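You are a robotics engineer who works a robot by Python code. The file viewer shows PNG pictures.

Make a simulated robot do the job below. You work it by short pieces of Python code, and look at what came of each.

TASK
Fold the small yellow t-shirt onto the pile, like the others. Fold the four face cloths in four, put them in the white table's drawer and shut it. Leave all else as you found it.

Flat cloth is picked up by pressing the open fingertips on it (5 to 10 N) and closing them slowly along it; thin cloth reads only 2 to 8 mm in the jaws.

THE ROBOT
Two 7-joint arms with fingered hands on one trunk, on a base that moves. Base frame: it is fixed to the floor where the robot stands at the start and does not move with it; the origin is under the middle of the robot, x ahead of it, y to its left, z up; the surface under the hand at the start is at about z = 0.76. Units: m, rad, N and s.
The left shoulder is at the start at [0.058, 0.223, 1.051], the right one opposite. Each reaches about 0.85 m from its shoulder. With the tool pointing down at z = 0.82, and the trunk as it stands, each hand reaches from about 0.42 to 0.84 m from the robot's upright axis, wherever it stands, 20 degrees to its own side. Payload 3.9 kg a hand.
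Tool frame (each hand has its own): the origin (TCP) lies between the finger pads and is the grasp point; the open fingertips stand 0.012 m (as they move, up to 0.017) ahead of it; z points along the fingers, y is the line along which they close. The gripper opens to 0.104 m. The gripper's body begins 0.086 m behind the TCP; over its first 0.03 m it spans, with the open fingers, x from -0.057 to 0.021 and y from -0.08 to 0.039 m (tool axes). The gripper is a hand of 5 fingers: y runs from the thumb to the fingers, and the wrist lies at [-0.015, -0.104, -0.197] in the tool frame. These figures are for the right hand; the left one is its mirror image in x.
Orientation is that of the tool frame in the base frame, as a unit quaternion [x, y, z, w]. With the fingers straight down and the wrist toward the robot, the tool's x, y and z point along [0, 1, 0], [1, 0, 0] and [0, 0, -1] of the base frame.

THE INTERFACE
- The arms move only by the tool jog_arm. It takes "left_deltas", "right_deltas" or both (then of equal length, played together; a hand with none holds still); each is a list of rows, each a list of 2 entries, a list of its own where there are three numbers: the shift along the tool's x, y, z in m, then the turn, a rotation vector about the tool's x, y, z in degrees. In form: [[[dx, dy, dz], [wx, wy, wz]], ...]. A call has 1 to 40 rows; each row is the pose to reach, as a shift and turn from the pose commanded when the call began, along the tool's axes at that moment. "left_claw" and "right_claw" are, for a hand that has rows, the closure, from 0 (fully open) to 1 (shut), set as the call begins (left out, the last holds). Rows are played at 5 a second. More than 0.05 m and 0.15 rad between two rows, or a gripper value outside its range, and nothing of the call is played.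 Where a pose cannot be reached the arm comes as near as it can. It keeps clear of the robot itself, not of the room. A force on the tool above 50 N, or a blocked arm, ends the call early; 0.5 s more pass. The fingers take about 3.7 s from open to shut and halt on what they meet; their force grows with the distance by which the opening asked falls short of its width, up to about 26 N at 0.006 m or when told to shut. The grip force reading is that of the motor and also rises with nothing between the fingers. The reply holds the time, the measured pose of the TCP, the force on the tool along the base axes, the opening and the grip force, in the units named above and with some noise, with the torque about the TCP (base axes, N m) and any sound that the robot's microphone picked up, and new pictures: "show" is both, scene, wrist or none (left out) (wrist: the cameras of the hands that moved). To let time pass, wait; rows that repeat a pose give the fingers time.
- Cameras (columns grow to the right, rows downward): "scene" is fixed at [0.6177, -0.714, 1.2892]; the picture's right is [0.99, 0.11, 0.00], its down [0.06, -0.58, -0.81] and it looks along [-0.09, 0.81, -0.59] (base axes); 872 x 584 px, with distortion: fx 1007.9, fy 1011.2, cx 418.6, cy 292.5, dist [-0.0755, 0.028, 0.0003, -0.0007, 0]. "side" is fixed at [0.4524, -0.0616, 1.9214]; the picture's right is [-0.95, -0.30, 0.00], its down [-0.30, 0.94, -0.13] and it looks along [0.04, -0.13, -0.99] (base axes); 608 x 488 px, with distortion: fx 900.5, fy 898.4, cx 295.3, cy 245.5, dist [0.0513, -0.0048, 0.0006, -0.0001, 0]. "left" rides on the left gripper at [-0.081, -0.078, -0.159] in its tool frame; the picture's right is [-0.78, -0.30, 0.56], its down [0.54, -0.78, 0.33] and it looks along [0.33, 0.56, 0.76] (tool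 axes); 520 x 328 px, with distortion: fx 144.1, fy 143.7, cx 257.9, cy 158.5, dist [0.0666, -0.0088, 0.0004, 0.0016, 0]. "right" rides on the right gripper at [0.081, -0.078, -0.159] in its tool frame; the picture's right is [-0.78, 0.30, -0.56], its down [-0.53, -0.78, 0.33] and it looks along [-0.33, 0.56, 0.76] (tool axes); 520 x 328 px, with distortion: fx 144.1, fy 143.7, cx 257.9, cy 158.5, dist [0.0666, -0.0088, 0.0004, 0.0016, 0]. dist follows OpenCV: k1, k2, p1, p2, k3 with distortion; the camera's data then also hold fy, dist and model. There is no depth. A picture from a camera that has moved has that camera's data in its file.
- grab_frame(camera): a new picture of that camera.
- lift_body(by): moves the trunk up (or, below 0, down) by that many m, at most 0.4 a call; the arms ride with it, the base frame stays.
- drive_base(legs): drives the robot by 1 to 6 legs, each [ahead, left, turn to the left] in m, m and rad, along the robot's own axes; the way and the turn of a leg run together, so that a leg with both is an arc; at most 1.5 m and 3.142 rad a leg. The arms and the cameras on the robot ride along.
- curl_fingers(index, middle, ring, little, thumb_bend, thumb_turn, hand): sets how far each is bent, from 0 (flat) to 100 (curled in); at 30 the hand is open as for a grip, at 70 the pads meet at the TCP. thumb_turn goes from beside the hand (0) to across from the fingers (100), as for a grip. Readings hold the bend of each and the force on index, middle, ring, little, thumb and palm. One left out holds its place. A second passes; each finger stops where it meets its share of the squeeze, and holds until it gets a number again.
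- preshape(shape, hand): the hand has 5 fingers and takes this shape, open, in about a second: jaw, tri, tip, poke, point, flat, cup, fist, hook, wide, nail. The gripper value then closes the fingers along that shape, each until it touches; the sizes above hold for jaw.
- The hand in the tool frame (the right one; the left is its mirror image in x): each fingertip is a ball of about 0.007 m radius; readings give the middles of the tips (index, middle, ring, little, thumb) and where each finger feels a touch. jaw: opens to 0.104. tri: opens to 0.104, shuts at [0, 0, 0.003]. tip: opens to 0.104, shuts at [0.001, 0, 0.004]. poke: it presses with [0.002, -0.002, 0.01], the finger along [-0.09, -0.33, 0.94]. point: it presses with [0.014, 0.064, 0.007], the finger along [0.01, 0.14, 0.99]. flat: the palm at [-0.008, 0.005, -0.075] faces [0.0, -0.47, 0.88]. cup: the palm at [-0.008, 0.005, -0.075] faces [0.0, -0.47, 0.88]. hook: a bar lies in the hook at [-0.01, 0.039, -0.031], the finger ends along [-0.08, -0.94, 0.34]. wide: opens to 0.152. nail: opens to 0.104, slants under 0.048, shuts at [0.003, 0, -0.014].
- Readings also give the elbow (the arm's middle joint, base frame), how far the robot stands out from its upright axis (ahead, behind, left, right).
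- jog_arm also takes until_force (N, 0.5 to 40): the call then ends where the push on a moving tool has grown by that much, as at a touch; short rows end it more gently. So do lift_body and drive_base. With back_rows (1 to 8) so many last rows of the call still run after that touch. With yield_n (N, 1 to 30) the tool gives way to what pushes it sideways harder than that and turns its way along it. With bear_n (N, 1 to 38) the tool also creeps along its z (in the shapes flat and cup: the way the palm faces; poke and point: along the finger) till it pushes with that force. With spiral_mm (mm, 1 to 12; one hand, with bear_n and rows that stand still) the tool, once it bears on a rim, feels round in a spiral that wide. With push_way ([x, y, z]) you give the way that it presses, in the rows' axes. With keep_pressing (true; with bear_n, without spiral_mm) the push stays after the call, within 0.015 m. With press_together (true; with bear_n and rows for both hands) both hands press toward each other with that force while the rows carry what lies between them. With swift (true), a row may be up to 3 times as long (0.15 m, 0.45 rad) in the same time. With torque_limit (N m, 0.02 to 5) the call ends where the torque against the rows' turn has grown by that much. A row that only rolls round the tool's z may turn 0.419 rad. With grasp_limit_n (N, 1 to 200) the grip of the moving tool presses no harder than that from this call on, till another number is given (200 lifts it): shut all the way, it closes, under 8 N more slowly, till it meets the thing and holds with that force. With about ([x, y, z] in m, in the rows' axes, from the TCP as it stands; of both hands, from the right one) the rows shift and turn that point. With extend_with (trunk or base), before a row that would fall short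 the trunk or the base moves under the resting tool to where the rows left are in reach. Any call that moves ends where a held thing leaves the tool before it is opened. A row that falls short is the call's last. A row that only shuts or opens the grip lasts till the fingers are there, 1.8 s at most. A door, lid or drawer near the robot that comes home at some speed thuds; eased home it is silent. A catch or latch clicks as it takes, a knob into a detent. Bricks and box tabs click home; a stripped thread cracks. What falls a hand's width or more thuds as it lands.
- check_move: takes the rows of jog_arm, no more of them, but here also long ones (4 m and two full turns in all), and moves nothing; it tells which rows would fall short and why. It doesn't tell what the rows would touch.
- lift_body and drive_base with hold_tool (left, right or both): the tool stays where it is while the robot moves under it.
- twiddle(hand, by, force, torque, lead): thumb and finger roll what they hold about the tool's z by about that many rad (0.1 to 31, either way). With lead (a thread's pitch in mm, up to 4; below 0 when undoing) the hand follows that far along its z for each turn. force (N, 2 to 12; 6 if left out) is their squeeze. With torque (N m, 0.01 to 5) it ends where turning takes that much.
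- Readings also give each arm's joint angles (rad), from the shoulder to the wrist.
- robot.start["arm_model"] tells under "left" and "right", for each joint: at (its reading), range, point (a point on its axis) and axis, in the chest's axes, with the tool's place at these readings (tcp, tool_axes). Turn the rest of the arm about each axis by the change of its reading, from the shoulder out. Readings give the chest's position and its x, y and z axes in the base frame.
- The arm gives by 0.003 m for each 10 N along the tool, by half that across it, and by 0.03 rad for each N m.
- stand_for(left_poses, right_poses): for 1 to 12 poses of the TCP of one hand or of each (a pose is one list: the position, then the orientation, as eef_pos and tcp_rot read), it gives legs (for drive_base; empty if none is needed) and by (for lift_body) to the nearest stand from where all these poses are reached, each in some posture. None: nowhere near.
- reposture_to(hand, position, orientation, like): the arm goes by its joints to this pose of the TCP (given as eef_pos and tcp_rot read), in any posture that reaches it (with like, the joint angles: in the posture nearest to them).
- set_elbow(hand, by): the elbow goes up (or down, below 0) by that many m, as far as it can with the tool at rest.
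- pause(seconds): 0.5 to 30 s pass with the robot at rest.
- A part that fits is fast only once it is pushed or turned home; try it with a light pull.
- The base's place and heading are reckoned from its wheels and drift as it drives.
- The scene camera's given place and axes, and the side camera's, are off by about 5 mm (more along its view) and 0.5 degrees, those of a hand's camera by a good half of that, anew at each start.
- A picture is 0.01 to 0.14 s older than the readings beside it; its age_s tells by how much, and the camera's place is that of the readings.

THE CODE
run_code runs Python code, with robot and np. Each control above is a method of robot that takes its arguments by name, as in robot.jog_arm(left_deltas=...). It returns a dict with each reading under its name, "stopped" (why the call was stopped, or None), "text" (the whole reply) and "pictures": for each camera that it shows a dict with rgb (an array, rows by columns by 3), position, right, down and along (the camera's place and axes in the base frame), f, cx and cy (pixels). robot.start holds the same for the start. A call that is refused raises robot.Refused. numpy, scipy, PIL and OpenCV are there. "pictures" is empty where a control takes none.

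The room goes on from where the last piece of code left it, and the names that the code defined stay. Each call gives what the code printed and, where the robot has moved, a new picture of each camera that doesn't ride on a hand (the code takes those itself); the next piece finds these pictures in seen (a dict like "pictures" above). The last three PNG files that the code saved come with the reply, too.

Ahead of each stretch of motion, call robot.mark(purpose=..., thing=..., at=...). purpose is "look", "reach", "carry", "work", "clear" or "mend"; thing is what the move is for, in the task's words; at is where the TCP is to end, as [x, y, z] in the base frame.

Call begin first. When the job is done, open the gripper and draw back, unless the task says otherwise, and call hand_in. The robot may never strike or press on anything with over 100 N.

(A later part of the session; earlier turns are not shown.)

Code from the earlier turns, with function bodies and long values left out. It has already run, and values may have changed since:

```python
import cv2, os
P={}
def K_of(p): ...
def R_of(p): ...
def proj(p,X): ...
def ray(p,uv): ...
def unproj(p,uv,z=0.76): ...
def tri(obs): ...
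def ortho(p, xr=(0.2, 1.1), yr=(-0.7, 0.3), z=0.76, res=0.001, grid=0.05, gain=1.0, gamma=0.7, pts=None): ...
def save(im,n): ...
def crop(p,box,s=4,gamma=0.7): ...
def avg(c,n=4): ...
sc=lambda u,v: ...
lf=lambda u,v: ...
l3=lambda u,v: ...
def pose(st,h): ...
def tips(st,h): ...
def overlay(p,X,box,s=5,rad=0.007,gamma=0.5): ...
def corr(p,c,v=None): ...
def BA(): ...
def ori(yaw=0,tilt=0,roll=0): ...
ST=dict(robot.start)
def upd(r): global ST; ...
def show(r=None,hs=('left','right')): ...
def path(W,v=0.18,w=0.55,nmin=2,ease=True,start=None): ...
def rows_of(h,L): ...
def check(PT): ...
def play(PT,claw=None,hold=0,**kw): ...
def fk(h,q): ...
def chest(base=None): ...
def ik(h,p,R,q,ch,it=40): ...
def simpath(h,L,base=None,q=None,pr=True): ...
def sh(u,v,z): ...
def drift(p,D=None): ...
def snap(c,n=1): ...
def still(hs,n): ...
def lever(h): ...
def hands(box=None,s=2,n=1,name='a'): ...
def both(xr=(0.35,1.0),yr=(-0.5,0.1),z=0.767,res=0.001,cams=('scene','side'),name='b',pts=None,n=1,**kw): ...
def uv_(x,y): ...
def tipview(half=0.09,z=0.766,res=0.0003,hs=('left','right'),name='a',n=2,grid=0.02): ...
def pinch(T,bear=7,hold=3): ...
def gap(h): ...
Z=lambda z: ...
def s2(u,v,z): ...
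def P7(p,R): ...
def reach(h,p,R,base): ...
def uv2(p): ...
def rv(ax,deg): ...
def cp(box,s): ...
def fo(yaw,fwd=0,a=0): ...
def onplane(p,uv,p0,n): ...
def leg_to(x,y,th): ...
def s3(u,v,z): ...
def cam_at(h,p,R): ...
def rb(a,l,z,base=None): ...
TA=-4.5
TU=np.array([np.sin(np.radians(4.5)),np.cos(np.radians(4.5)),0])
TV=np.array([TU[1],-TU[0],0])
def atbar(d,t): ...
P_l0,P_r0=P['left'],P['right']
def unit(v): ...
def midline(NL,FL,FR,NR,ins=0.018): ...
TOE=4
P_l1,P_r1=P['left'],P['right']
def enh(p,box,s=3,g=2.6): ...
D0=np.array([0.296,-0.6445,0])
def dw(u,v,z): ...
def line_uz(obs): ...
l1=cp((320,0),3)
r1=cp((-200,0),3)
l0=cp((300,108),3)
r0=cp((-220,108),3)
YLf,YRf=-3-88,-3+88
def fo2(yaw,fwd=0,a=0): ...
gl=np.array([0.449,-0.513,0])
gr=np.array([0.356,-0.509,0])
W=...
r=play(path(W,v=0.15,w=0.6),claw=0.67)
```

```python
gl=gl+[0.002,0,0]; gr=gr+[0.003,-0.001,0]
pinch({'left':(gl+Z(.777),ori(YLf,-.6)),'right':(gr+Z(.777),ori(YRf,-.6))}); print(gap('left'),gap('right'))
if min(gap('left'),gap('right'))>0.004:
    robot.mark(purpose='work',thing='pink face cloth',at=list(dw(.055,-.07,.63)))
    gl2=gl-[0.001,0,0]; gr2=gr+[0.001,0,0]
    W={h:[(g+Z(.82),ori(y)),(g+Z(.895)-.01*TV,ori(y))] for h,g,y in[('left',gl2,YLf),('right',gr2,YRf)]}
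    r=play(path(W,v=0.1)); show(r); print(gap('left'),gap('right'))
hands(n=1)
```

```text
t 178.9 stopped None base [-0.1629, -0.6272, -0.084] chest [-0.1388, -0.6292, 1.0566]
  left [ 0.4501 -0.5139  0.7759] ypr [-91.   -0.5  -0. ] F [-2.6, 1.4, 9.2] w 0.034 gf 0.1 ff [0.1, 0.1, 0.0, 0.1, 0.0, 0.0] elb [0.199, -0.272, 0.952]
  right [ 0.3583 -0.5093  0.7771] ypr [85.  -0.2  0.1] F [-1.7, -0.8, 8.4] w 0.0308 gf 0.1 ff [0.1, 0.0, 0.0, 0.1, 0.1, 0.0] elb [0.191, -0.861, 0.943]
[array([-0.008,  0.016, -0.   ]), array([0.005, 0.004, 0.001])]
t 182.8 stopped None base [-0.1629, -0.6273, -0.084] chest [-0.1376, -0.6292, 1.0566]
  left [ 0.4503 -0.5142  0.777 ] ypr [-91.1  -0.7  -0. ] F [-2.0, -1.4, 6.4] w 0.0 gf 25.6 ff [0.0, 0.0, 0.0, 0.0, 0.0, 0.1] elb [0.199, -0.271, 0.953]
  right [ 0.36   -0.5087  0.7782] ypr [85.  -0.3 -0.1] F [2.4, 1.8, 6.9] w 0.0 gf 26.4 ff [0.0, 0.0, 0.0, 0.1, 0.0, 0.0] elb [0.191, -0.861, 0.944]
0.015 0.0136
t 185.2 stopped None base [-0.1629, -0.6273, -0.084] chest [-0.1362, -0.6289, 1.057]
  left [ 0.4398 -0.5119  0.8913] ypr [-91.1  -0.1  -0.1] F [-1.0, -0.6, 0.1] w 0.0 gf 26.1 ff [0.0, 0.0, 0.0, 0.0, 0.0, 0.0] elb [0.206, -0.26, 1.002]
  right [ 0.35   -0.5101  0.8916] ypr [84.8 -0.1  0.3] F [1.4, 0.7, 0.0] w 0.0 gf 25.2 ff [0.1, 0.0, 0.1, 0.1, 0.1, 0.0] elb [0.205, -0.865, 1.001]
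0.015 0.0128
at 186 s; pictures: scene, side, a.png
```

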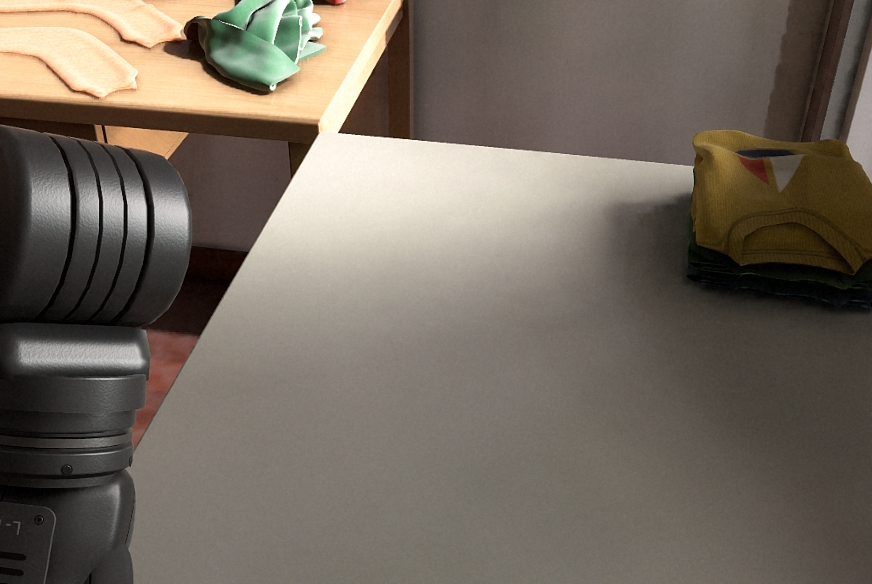

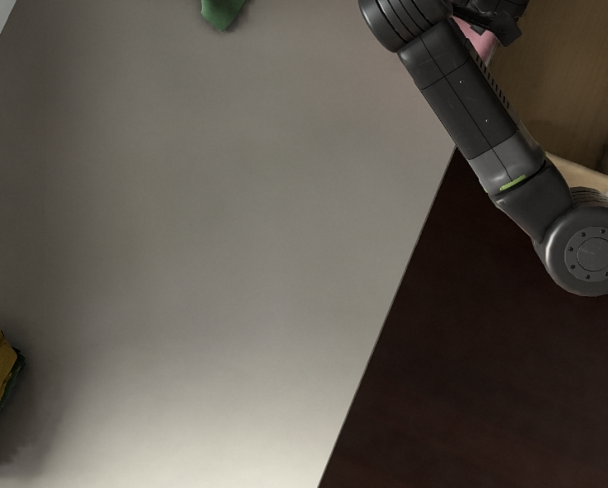

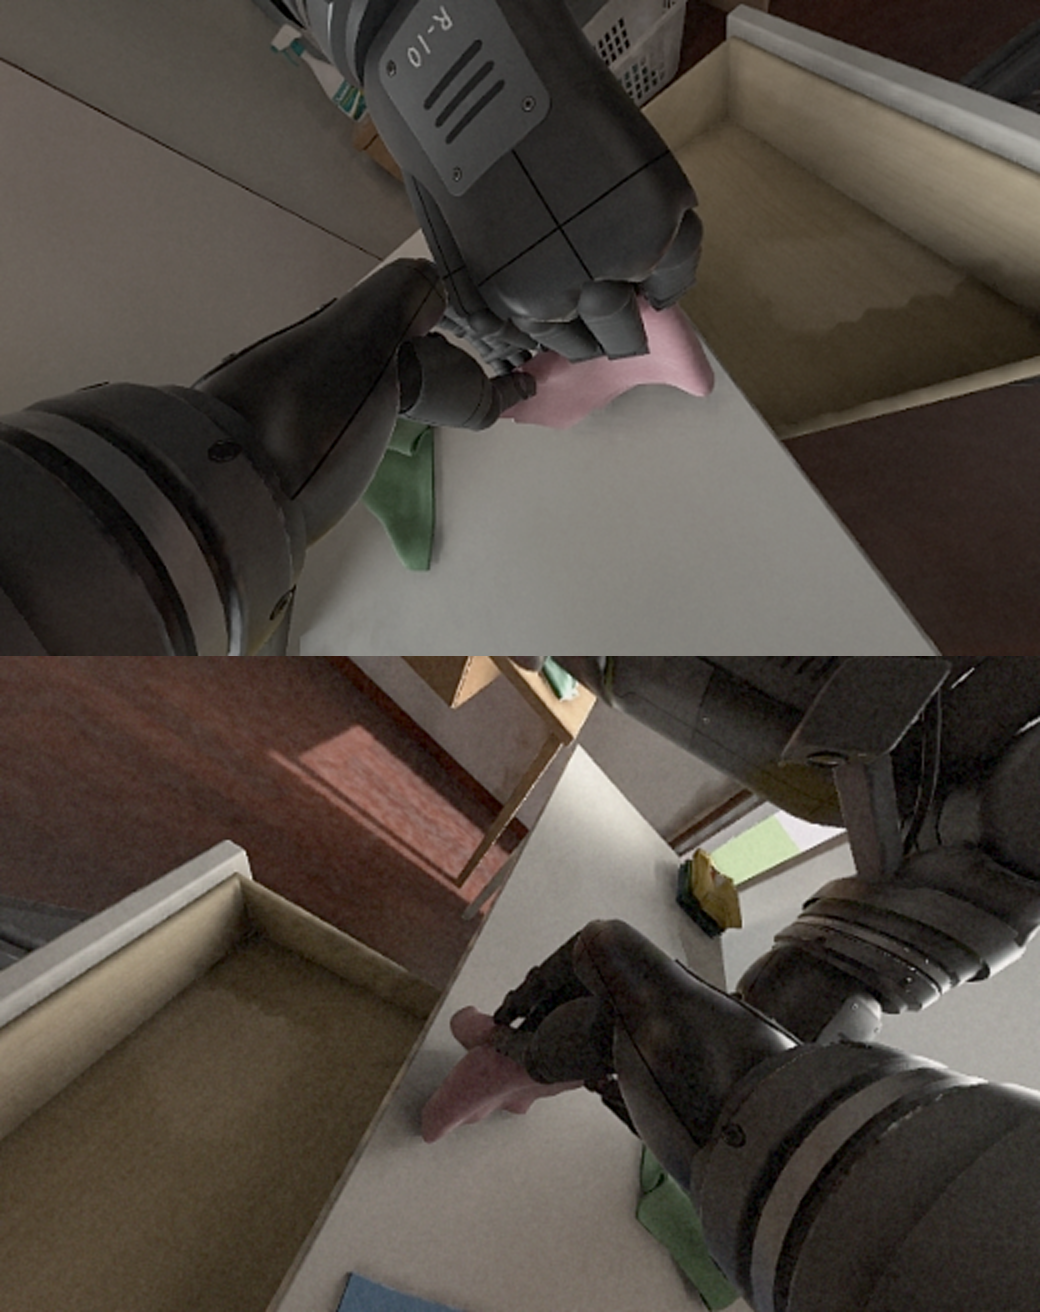

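```python
l2=lambda u,v:np.array([(u+.5)/2-.5,(v+.5)/2-.5])
def onsphere(p,uv,c,rad):
    d=ray(p,uv)[0]; o=p['position']-c; b=d@o; q=b*b-(o@o-rad*rad)
    return p['position']+d*(-b+np.sqrt(max(q,0)))
pl,pr=pose(ST,'left')[0],pose(ST,'right')[0]
for L in(0.11,0.125):
    print('lead near',(onsphere(P['right'],l2(430,483),pr,L)-pr).round(3),'lead far',(onsphere(P['right'],l2(522,455),pl,L)-pl).round(3))
for L in(0.095,0.105):
    print('trail near',(onsphere(P['left'],l2(705,392),pr,L)-pr).round(3),(onsphere(P['right'],l2(460,362),pr,L)-pr).round(3),'trail far',(onsphere(P['left'],l2(560,427),pl,L)-pl).round(3))
def duv(X): X=np.atleast_2d(X)-D0; return np.c_[X@TU,X@TV,X[:,2]].round(3)
print(duv(unproj(P['right'],[l2(243,283),l2(0,488)],0.607)),duv(unproj(P['right'],[l2(240,215),l2(0,372)],0.71)))
print(duv(unproj(P['left'],[l2(727,118),l2(1040,330)],0.607)),duv(unproj(P['left'],[l2(727,38),l2(1040,178)],0.71)))
save(np.hstack([crop(P['left'],(230,130,380,240),6,.6),crop(P['right'],(185,150,310,260),6,.6)]),'a')
```

```text
lead near [ 0.001 -0.073 -0.082] lead far [ 0.003 -0.029 -0.106]
lead near [ 0.008 -0.073 -0.101] lead far [ 0.013 -0.027 -0.121]
trail near [ 0.004  0.045 -0.084] [-0.007  0.024 -0.092] trail far [ 0.024  0.023 -0.089]
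trail near [ 0.003  0.043 -0.096] [-0.004  0.028 -0.101] trail far [ 0.028  0.021 -0.099]
[[ 0.196 -0.195  0.607]
 [-0.021 -0.194  0.607]] [[ 0.223 -0.202  0.71 ]
 [ 0.049 -0.205  0.71 ]]
[[-0.203 -0.193  0.607]
 [ 0.193 -0.191  0.607]] [[-0.221 -0.201  0.71 ]
 [ 0.112 -0.204  0.71 ]]
at 186 s; pictures: a.png
```

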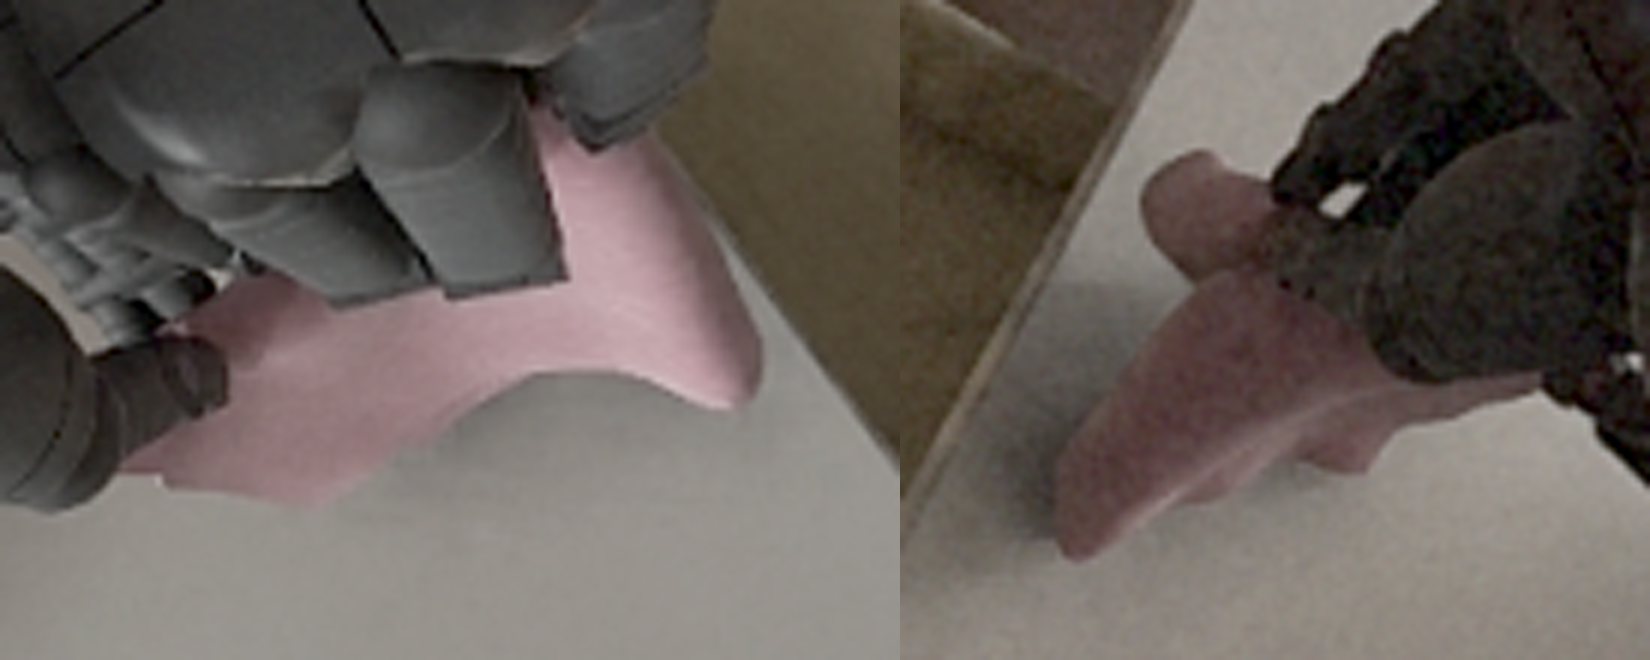

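```python
SP=np.linalg.norm((pl-pr)[:2]); print(SP)
vN=-0.160
YLf,YRf=TA-88,TA+88
def inrow(u,z,a,vn=None,aR=None):
    vn=vN if vn is None else vn
    return {'left':(dw(u,vn+SP-.001,z),fo2(YLf,0,a)),'right':(dw(u,vn,z),fo2(YRf,0,a if aR is None else aR))}
def seq(L): return {h:[x[h] for x in L] for h in('left','right')}
def clear_rep(PT):
    # lowest clearance of the near camera over the drawer front
    zs=[(p+R.apply([0.081,-0.078,-0.159]))[2] for p,R in PT['right']]; return round(min(zs)-0.729,3)
A_=[inrow(.14,.893,5,-.06),inrow(.14,.86,15,-.15),inrow(.145,.79,32),inrow(.14,.745,40)]
B_=[inrow(.10,.712,40),inrow(.03,.682,32),inrow(-.035,.652,22),inrow(-.085,.63,12)]
print(check(path(seq(A_+B_))),clear_rep(path(seq(A_+B_))))
robot.mark(purpose='carry',thing='pink face cloth',at=list(dw(-.085,-.07,.63)))
r=play(path(seq(A_),v=0.13)); show(r)
hands(n=1)
```

```text
0.08981803827739732
every row is in reach 0.041
t 190.3 stopped None base [-0.1629, -0.6273, -0.084] chest [-0.1377, -0.6297, 1.0565]
  left [ 0.237  -0.4987  0.7445] ypr [-91.8 -39.9   1.6] F [-0.6, -0.5, -0.4] w 0.0 gf 25.6 ff [0.0, 0.0, 0.0, 0.1, 0.1, 0.0] elb [0.188, -0.248, 0.956]
  right [ 0.1475 -0.4929  0.7449] ypr [82.7 40.   1.9] F [1.2, -0.2, 0.4] w 0.0 gf 25.6 ff [0.0, 0.1, 0.0, 0.0, 0.0, 0.0] elb [0.0789, -0.997, 0.83]
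at 191 s; pictures: scene, side, a.png
```

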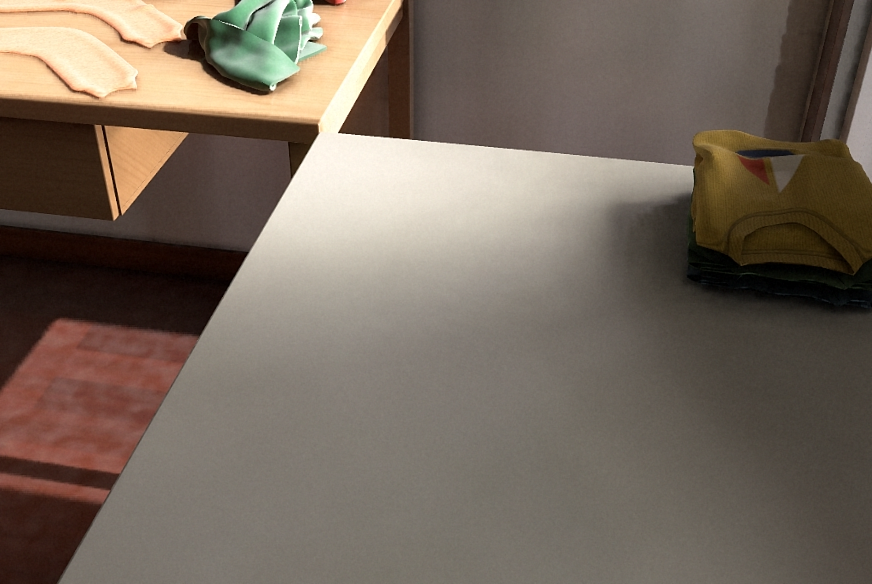

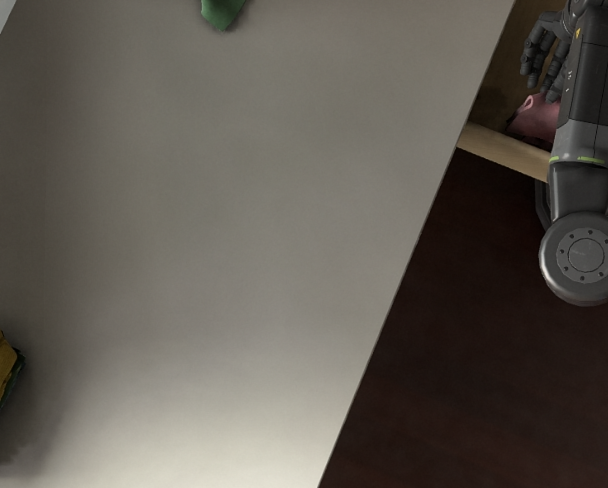

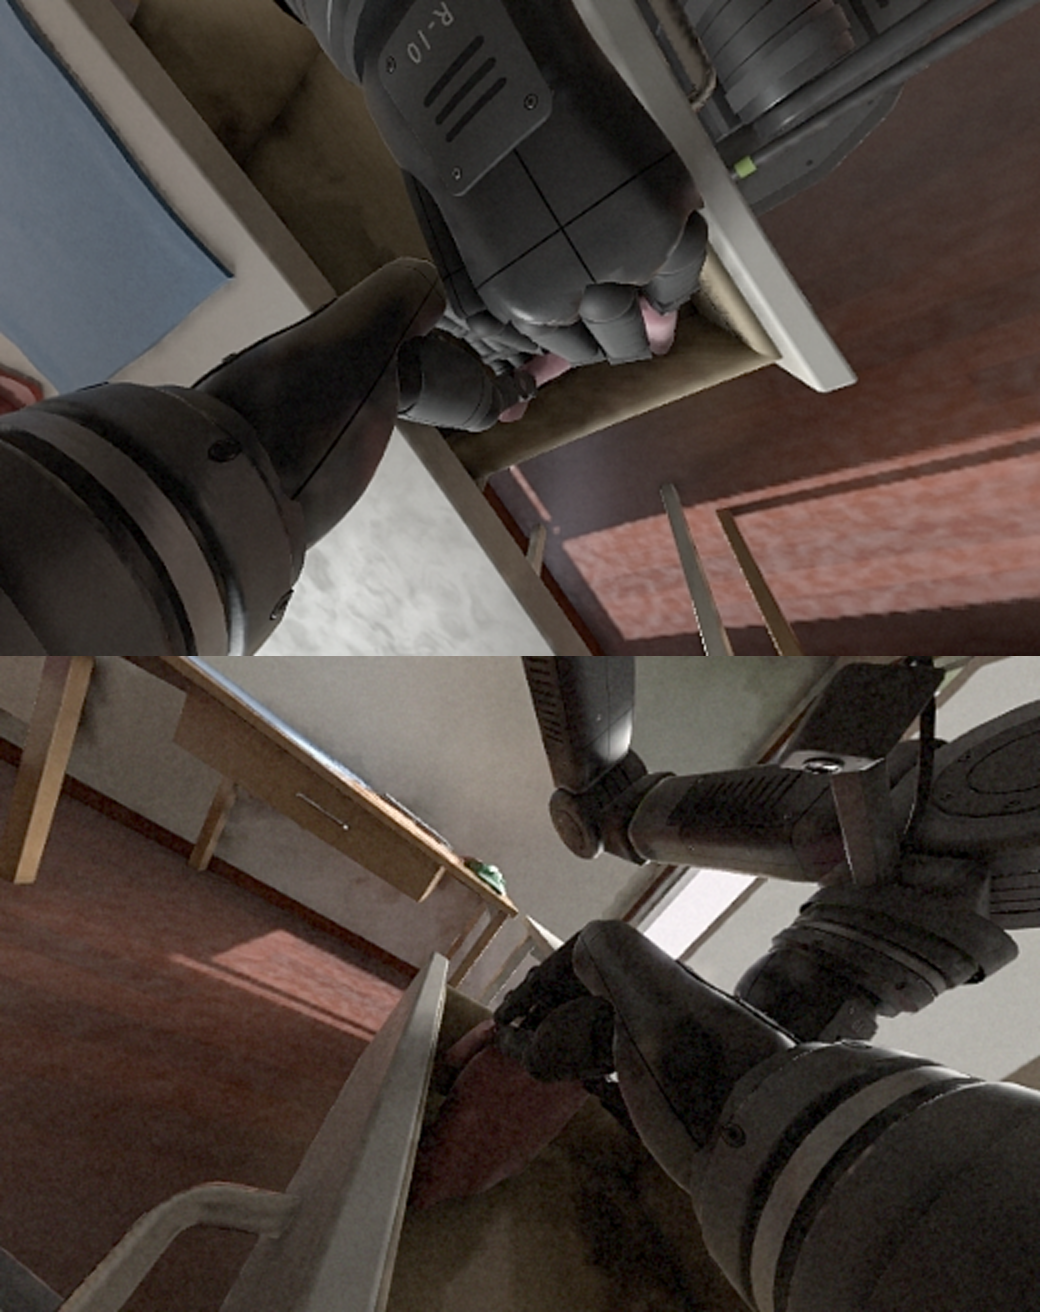

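```python
pl,pr=pose(ST,'left')[0],pose(ST,'right')[0]
save(enh(P['right'],(180,160,320,300),6,3.5),'a')
for L in(0.11,0.125):
    print('lead near',(onsphere(P['right'],l2(412,555),pr,L)-pr).round(3),(onsphere(P['right'],l2(520,515),pl,L)-pl).round(3))
def armpts(h,q):
    c,A=chest(); x,Rx,Pj,Aj=fk(h,q); return c+Pj@A.T
def rimclear(h,L,rad=0.055):
    q=np.array(ST[h+'_joint angles']); out=[]
    rim=np.array([dw(u,v,.729) for u in np.linspace(-.23,.23,24) for v in(-.226,-.205)]+[dw(u,v,.71) for u in(-.215,.215) for v in np.linspace(-.2,.02,12)]+[dw(u,.018,z) for u in np.linspace(-.3,.3,30) for z in(.73,.76)])
    for p,R in L:
        q,e,el=ik(h,p,R,q,chest()); Pj=armpts(h,q)
        pts=np.vstack([np.linspace(Pj[3],Pj[5],10),np.linspace(Pj[5],Pj[6],3)])
        out.append((round(float(np.min(np.linalg.norm(pts[:,None]-rim[None],axis=2))-rad),3),round(el[2],2)))
    return out
print(armpts('right',ST['right_joint angles']).round(3))
for h in('left','right'): print(h,rimclear(h,[pose(ST,h)]+[b[h] for b in B_]))
```

```text
lead near [-0.013 -0.06  -0.091] [ 0.    -0.004 -0.11 ]
lead near [-0.    -0.045 -0.117] [ 0.014  0.007 -0.124]
[[-0.112 -0.785  1.051]
 [-0.118 -0.854  1.051]
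 [-0.062 -0.902  0.986]
 [ 0.079 -0.996  0.831]
 [ 0.109 -0.902  0.821]
 [ 0.142 -0.699  0.829]
 [ 0.148 -0.646  0.817]]
left [(0.111, np.float64(0.97)), (0.084, np.float64(0.96)), (0.063, np.float64(0.94)), (0.043, np.float64(0.91)), (0.029, np.float64(0.88))]
right [(0.05, np.float64(0.83)), (0.024, np.float64(0.87)), (0.018, np.float64(0.92)), (0.015, np.float64(0.96)), (0.007, np.float64(0.95))]
at 191 s; pictures: a.png
```

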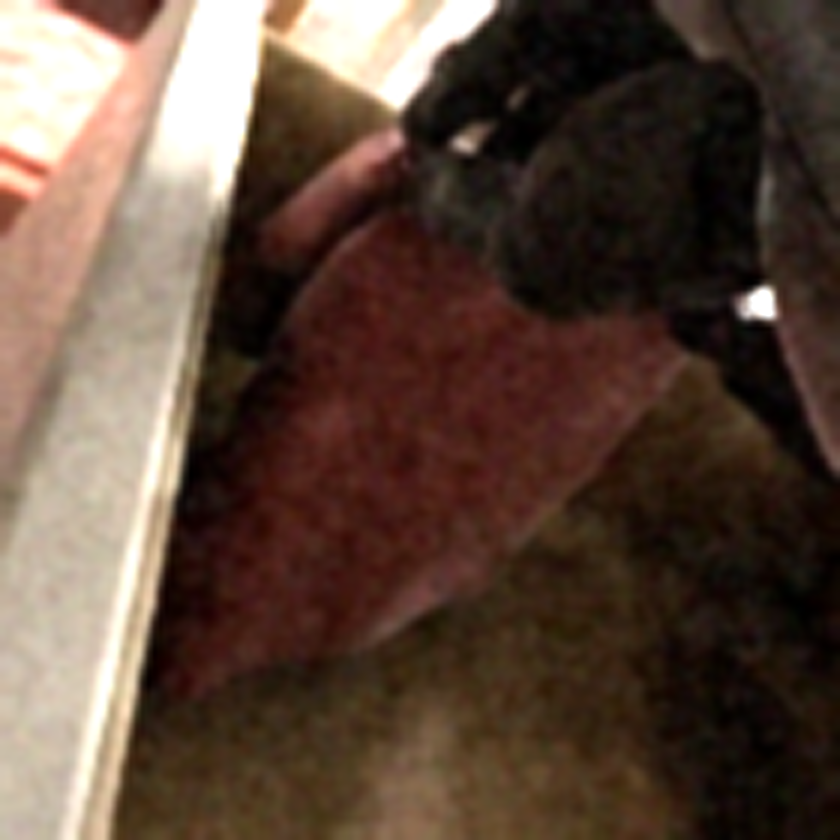

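```python
vN=-0.156
A_=[inrow(.16,.80,30),inrow(.22,.85,20),inrow(.295,.835,15),inrow(.295,.785,15)]
B_=[inrow(.23,.755,20),inrow(.16,.73,22),inrow(.10,.69,22),inrow(.06,.655,18),inrow(.045,.632,14)]
print(check(path(seq(A_))));print(check(path(seq(A_+B_))),clear_rep(path(seq(A_+B_))))
for h in('left','right'): print(h,rimclear(h,[b[h] for b in A_+B_]))
```

```text
every row is in reach
every row is in reach 0.039
left [(0.166, np.float64(0.99)), (0.214, np.float64(1.02)), (0.199, np.float64(1.03)), (0.152, np.float64(1.02)), (0.124, np.float64(0.99)), (0.102, np.float64(0.97)), (0.068, np.float64(0.94)), (0.042, np.float64(0.91)), (0.027, np.float64(0.89))]
right [(0.076, np.float64(0.83)), (0.113, np.float64(0.88)), (0.147, np.float64(0.91)), (0.128, np.float64(0.89)), (0.094, np.float64(0.86)), (0.077, np.float64(0.85)), (0.043, np.float64(0.85)), (0.024, np.float64(0.85)), (0.016, np.float64(0.85))]
at 191 s; pictures: scene, side
```

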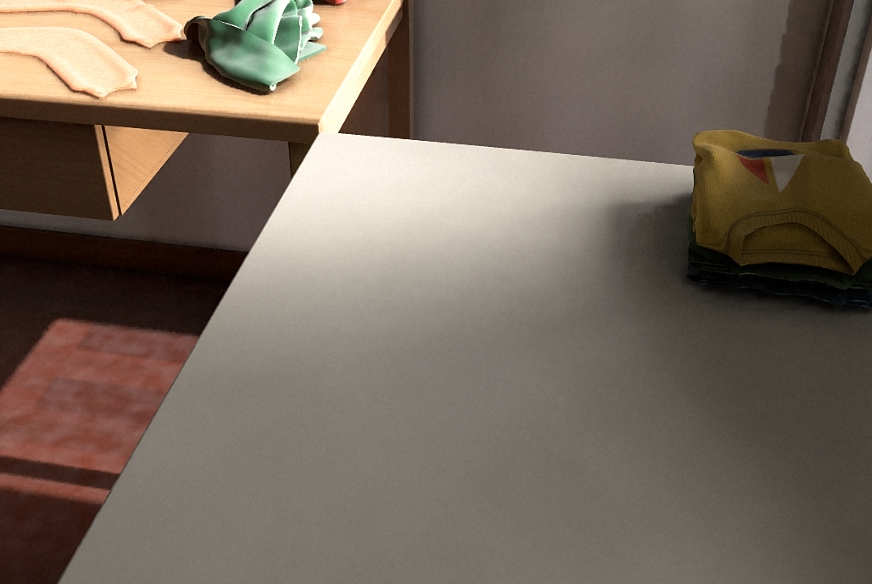

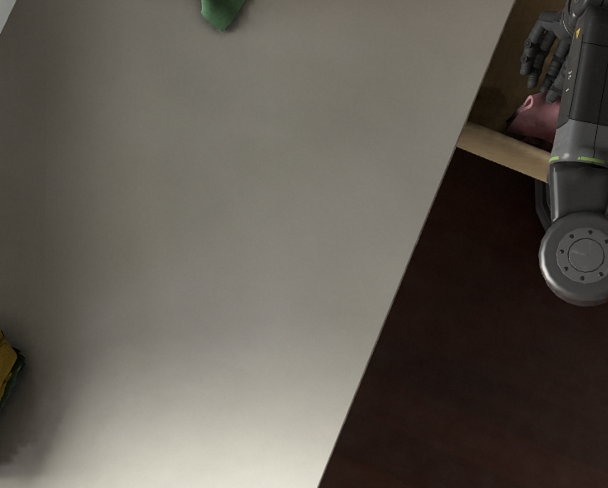

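```python
robot.mark(purpose='mend',thing='pink face cloth',at=list(dw(.295,-.066,.785)))
r=play(path(seq(A_),v=0.13)); show(r)
robot.mark(purpose='carry',thing='pink face cloth',at=list(dw(.045,-.066,.632)))
r=play(path(seq(B_[:3]),v=0.09)); show(r)
def hands2(name='a',g=1.8):
    ims=[]
    for c in('left','right'):
        P[c]=snap(c,2); im=P[c]['rgb']/255.; ims.append(cv2.resize((np.clip(im*g,0,1)**0.7*255).astype(np.uint8),None,fx=2,fy=2,interpolation=cv2.INTER_CUBIC))
    save(np.vstack(ims),name)
hands2()
```

```text
t 193.6 stopped None base [-0.1629, -0.6273, -0.084] chest [-0.1381, -0.6274, 1.0574]
  left [ 0.2518 -0.345   0.7856] ypr [-92.4 -15.3   0.7] F [0.1, 0.3, 0.1] w 0.0 gf 26.0 ff [0.1, 0.0, 0.0, 0.0, 0.0, 0.0] elb [0.032, -0.106, 1.011]
  right [ 0.1632 -0.3382  0.7849] ypr [83.6 15.1  0.2] F [0.7, 0.0, 0.3] w 0.0 gf 25.5 ff [0.0, 0.0, 0.0, 0.1, 0.0, 0.0] elb [0.18, -0.795, 0.931]
t 197.4 stopped None base [-0.1629, -0.6273, -0.084] chest [-0.1378, -0.6296, 1.0572]
  left [ 0.237  -0.5396  0.6903] ypr [-92.4 -21.7   1.1] F [-0.5, 0.2, 0.1] w 0.0 gf 26.1 ff [0.0, 0.0, 0.1, 0.0, 0.0, 0.0] elb [0.156, -0.228, 0.918]
  right [ 0.1479 -0.5323  0.6901] ypr [83.4 21.8  1.3] F [1.1, 0.2, 0.3] w 0.0 gf 25.5 ff [0.1, 0.1, 0.0, 0.1, 0.0, 0.0] elb [0.123, -1.002, 0.884]
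at 197 s; pictures: scene, side, a.png
```

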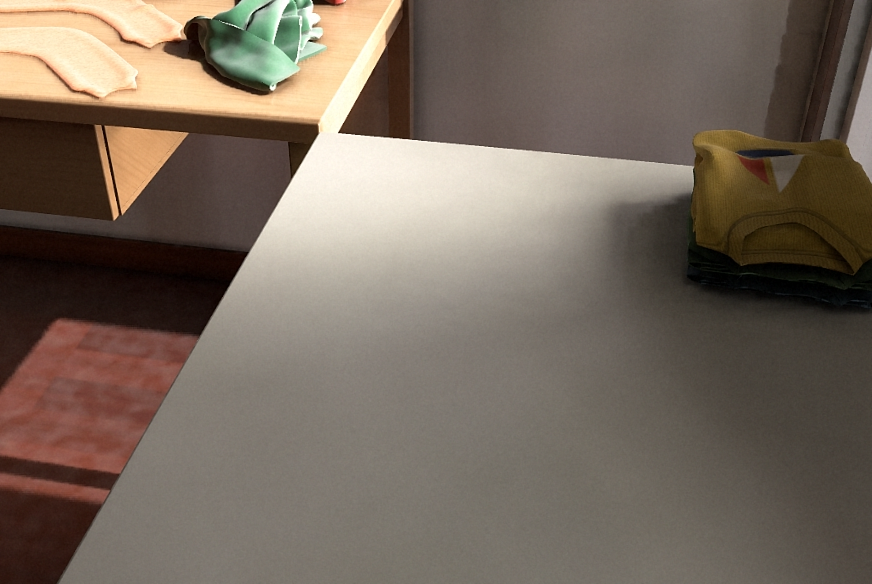

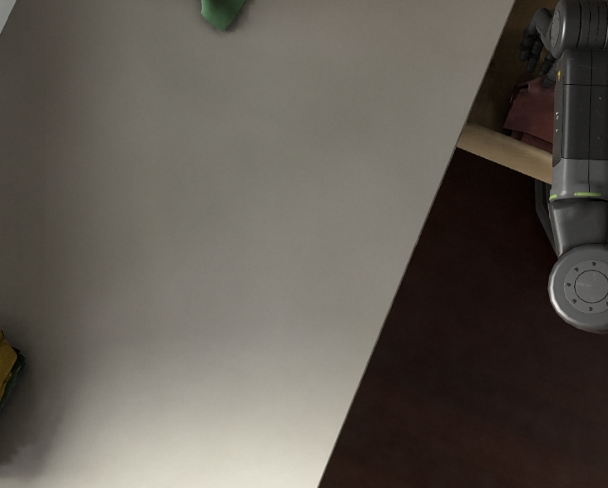

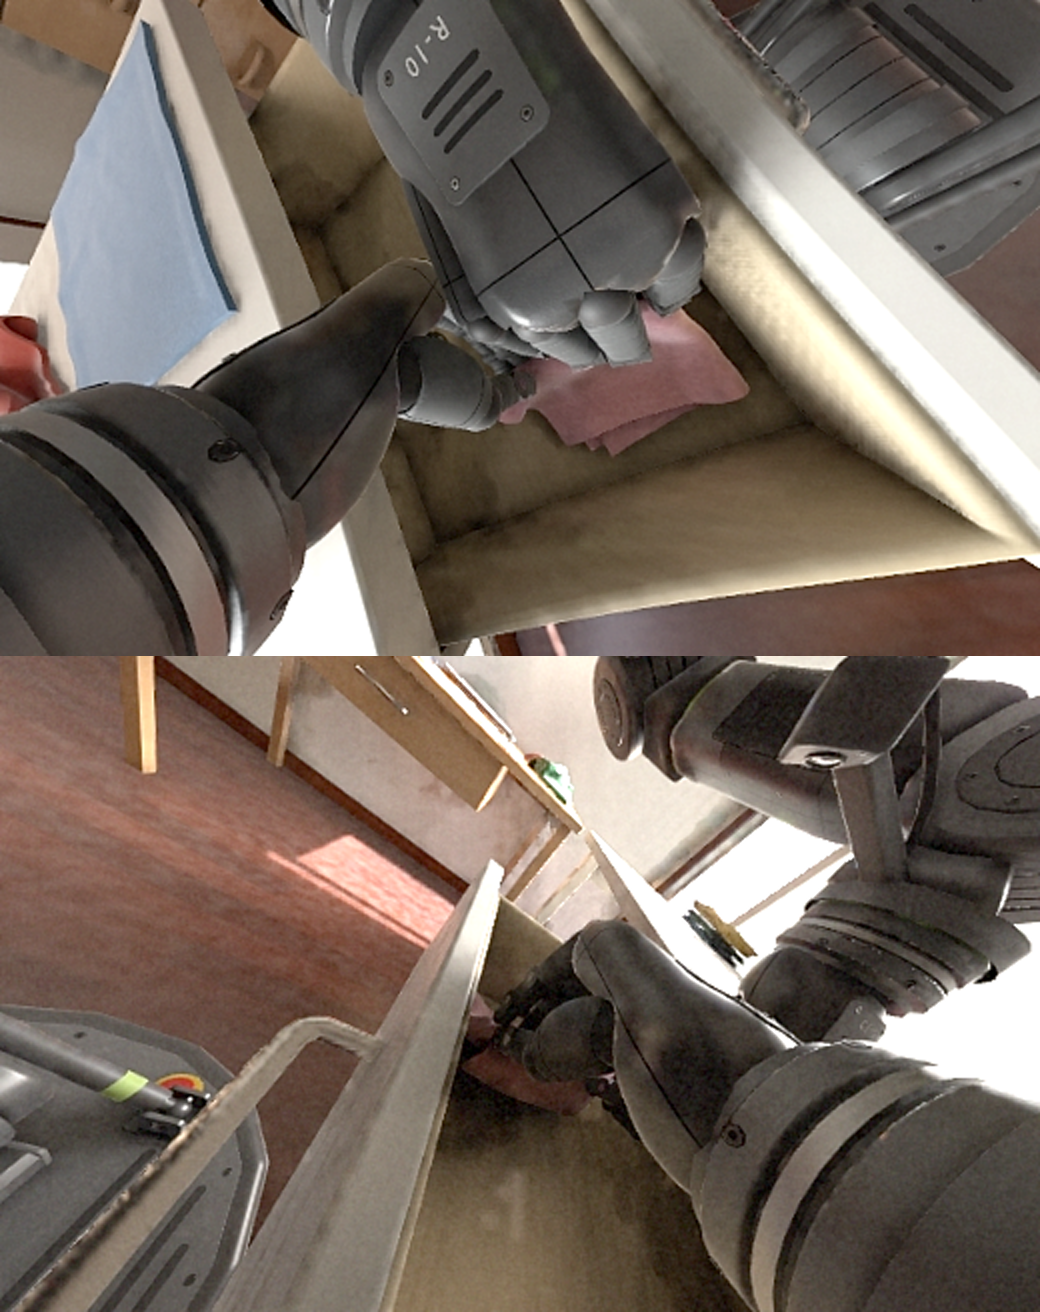

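```python
r=play(path(seq([inrow(.068,.658,18),inrow(.045,.632,14)]),v=0.07)); show(r)
robot.mark(purpose='clear',thing='pink face cloth',at=list(dw(.03,-.066,.8)))
r=play(path(seq([inrow(.041,.636,13)]),nmin=4,ease=False),claw=0.76); show(r)
r=play(path(seq([inrow(.028,.66,10),inrow(.02,.72,4),inrow(.0,.78,0)]),v=0.13),claw=0.66); show(r)
hands2()
both(xr=(0.08,0.32),yr=(-0.68,-0.40),z=0.62,res=0.0005,cams=('left','right','side'),grid=0.02,n=3,gain=2.0)
```

```text
t 199.6 stopped None base [-0.1629, -0.6272, -0.084] chest [-0.138, -0.6299, 1.0566]
  left [ 0.2329 -0.5949  0.6322] ypr [-92.3 -14.1   0.6] F [-0.7, 0.2, 0.7] w 0.0 gf 26.3 ff [0.0, 0.0, 0.0, 0.0, 0.0, 0.0] elb [0.151, -0.256, 0.878]
  right [ 0.1439 -0.5874  0.6331] ypr [83.3 14.3  0. ] F [1.0, 1.3, 3.2] w 0.0 gf 25.9 ff [0.1, 0.0, 0.1, 0.0, 0.0, 0.1] elb [0.11, -1.026, 0.889]
t 201.6 stopped None base [-0.1629, -0.6273, -0.084] chest [-0.1377, -0.6301, 1.0566]
  left [ 0.232  -0.5987  0.6357] ypr [-92.4 -13.1   0.1] F [0.5, 0.2, 0.0] w 0.0268 gf 0.1 ff [0.1, 0.0, 0.1, 0.1, 0.0, 0.0] elb [0.151, -0.256, 0.878]
  right [ 0.1436 -0.5908  0.634 ] ypr [83.1 13.2  0.4] F [0.2, -0.3, 0.4] w 0.0256 gf 0.0 ff [0.0, 0.0, 0.0, 0.1, 0.1, 0.1] elb [0.113, -1.027, 0.892]
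t 203.8 stopped None base [-0.1629, -0.6273, -0.084] chest [-0.1376, -0.6301, 1.0569]
  left [ 0.2288 -0.639   0.7803] ypr [-92.5  -0.    0.2] F [0.2, 0.3, -0.1] w 0.036 gf 0.0 ff [0.1, 0.1, 0.0, 0.0, 0.0, 0.1] elb [0.171, -0.248, 0.919]
  right [ 0.1411 -0.6318  0.78  ] ypr [83.8 -0.1  0.1] F [0.2, 0.1, 0.0] w 0.0348 gf 0.0 ff [0.1, 0.0, 0.0, 0.0, 0.1, 0.0] elb [0.151, -1.038, 1.012]
at 204 s; pictures: scene, side, a.png, b.png
```

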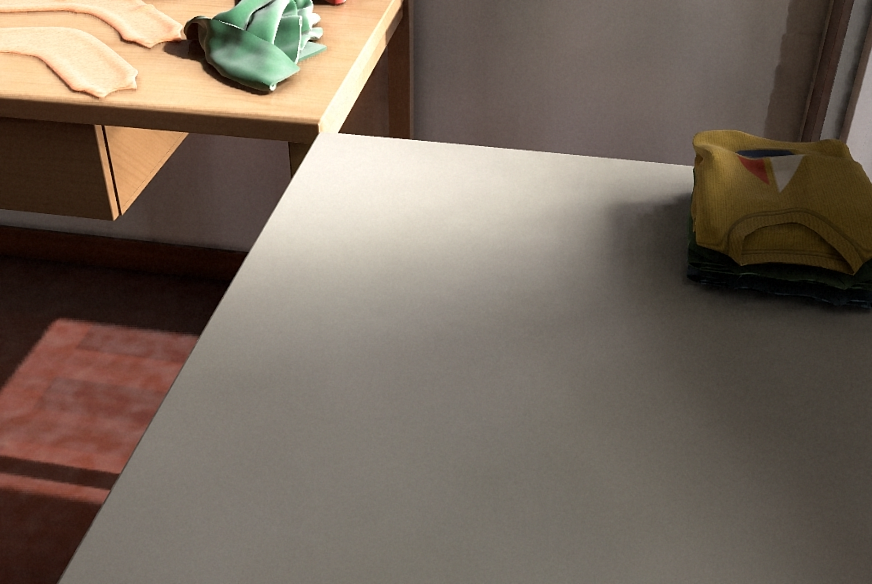

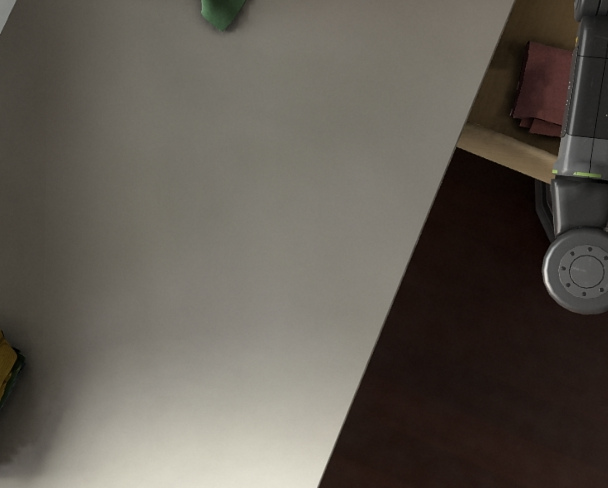

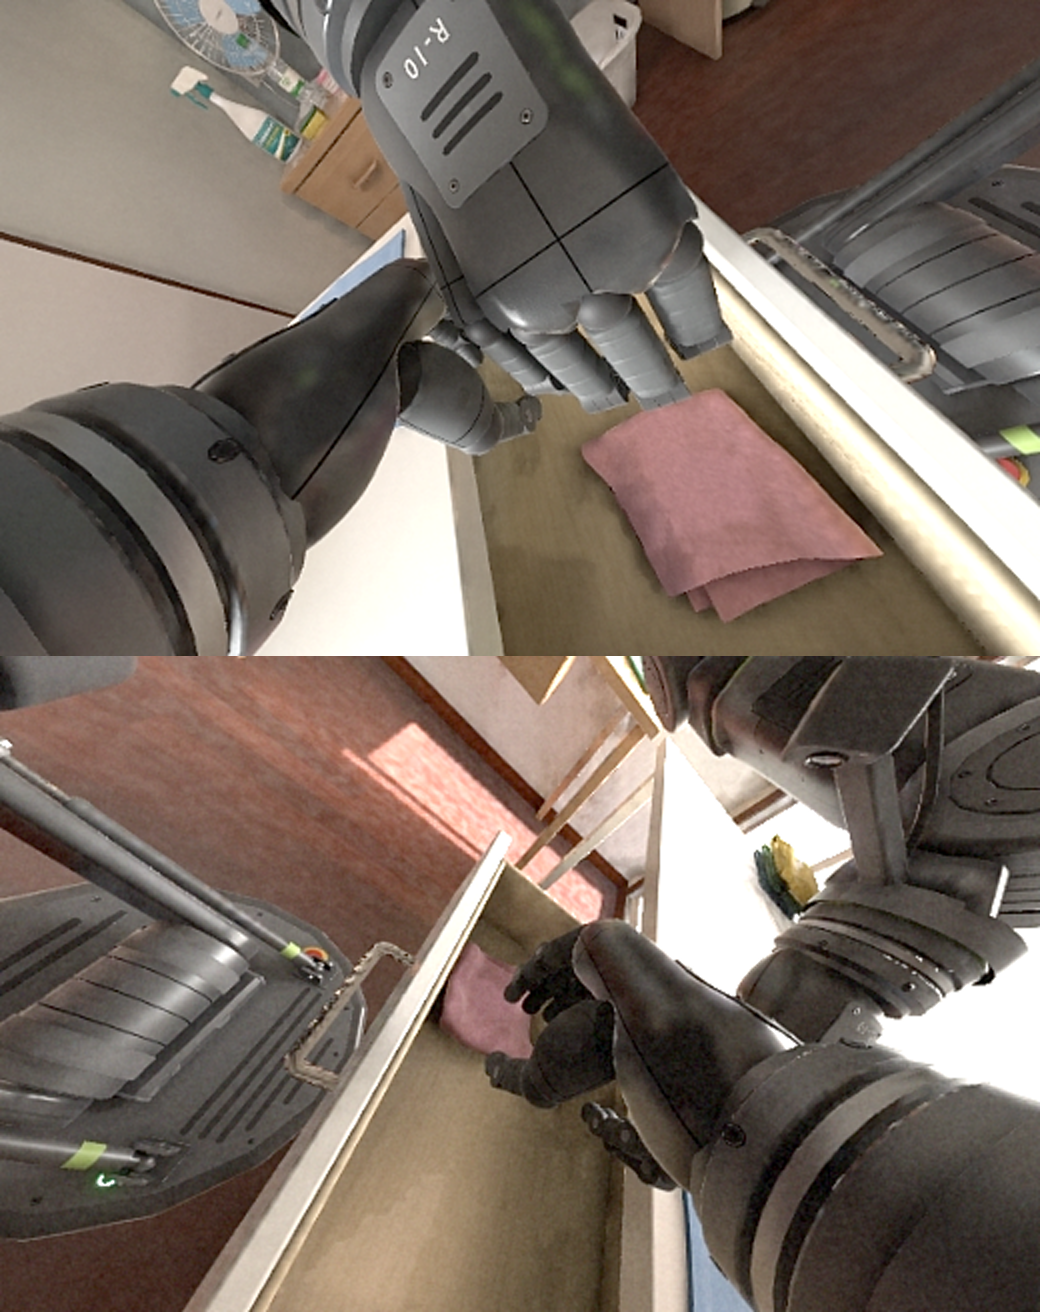

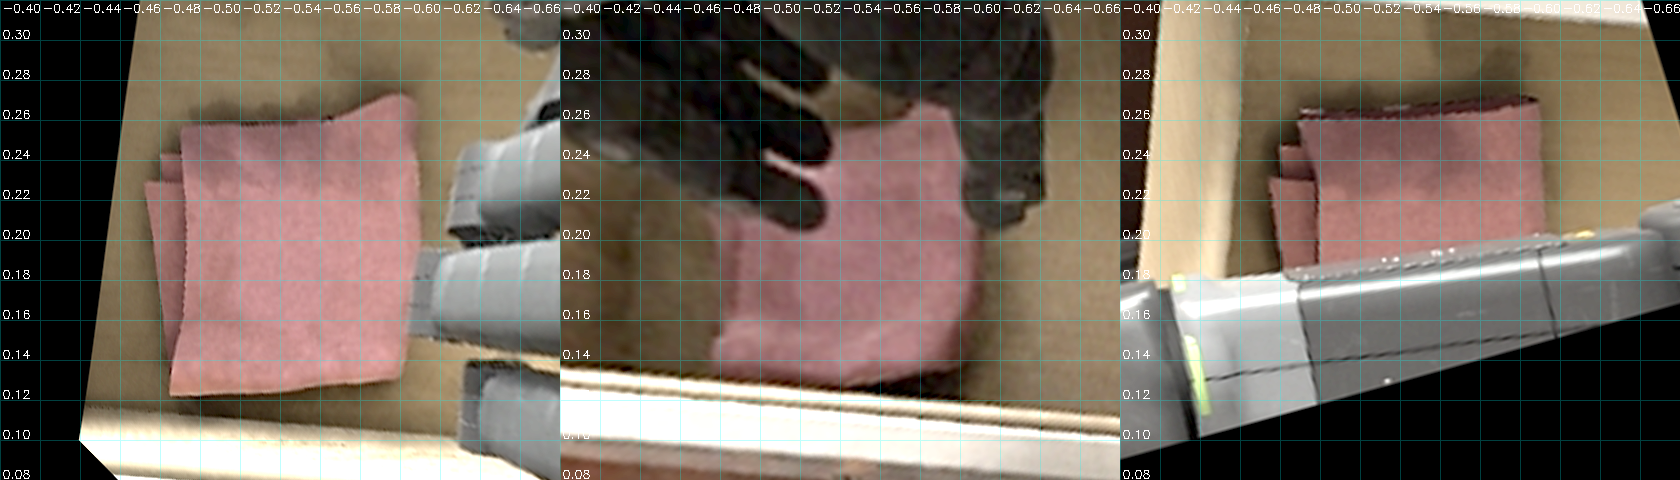

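```python
mL,mR,mu,mv,my=midline((0.347,-0.666),(0.600,-0.702),(0.567,-0.953),(0.313,-0.915))
mL=mL+0.011*mv-0.002*mu; mR=mR+0.011*mv; print(mL,mR,my)
W={'left':[([0.27,-0.635,0.83],ori(-75,0)),(mL-.06*mv+.01*mu+Z(.845),ori(my-25,2)),(mL+Z(.79),ori(my-TOE,-.6))],
   'right':[([0.17,-0.71,0.83],ori(62,0)),(mR-.08*mv+.02*mu+Z(.845),ori(my+20,2)),(mR+Z(.79),ori(my+TOE,-.6))]}
PT=path(W,v=0.2,w=0.6); c=check(PT); print(c)
if c.startswith('every'):
    robot.mark(purpose='reach',thing='blue face cloth',at=list(mL+Z(.773)))
    r=play(PT,claw=0.66); show(r)
    tipview(half=0.15,res=0.0004,z=0.763,grid=0.02)
```

```text
[ 0.48174629 -0.70528376  0.        ] [ 0.45329318 -0.9176204   0.        ] -7.632170072364177
every row is in reach
t 208.3 stopped None base [-0.1629, -0.6273, -0.084] chest [-0.1364, -0.6318, 1.0566]
  left [ 0.4822 -0.7053  0.7895] ypr [-11.7  -0.6  -0.2] F [0.4, 0.3, -0.3] w 0.036 gf 0.1 ff [0.0, 0.1, 0.0, 0.0, 0.0, 0.0] elb [0.229, -0.41, 0.945]
  right [ 0.4543 -0.9184  0.7907] ypr [-3.5 -0.9  0.1] F [0.2, 0.0, 0.1] w 0.0348 gf 0.0 ff [0.1, 0.1, 0.0, 0.1, 0.0, 0.0] elb [0.102, -1.097, 1.029]
at 208 s; pictures: scene, side, a.png
```

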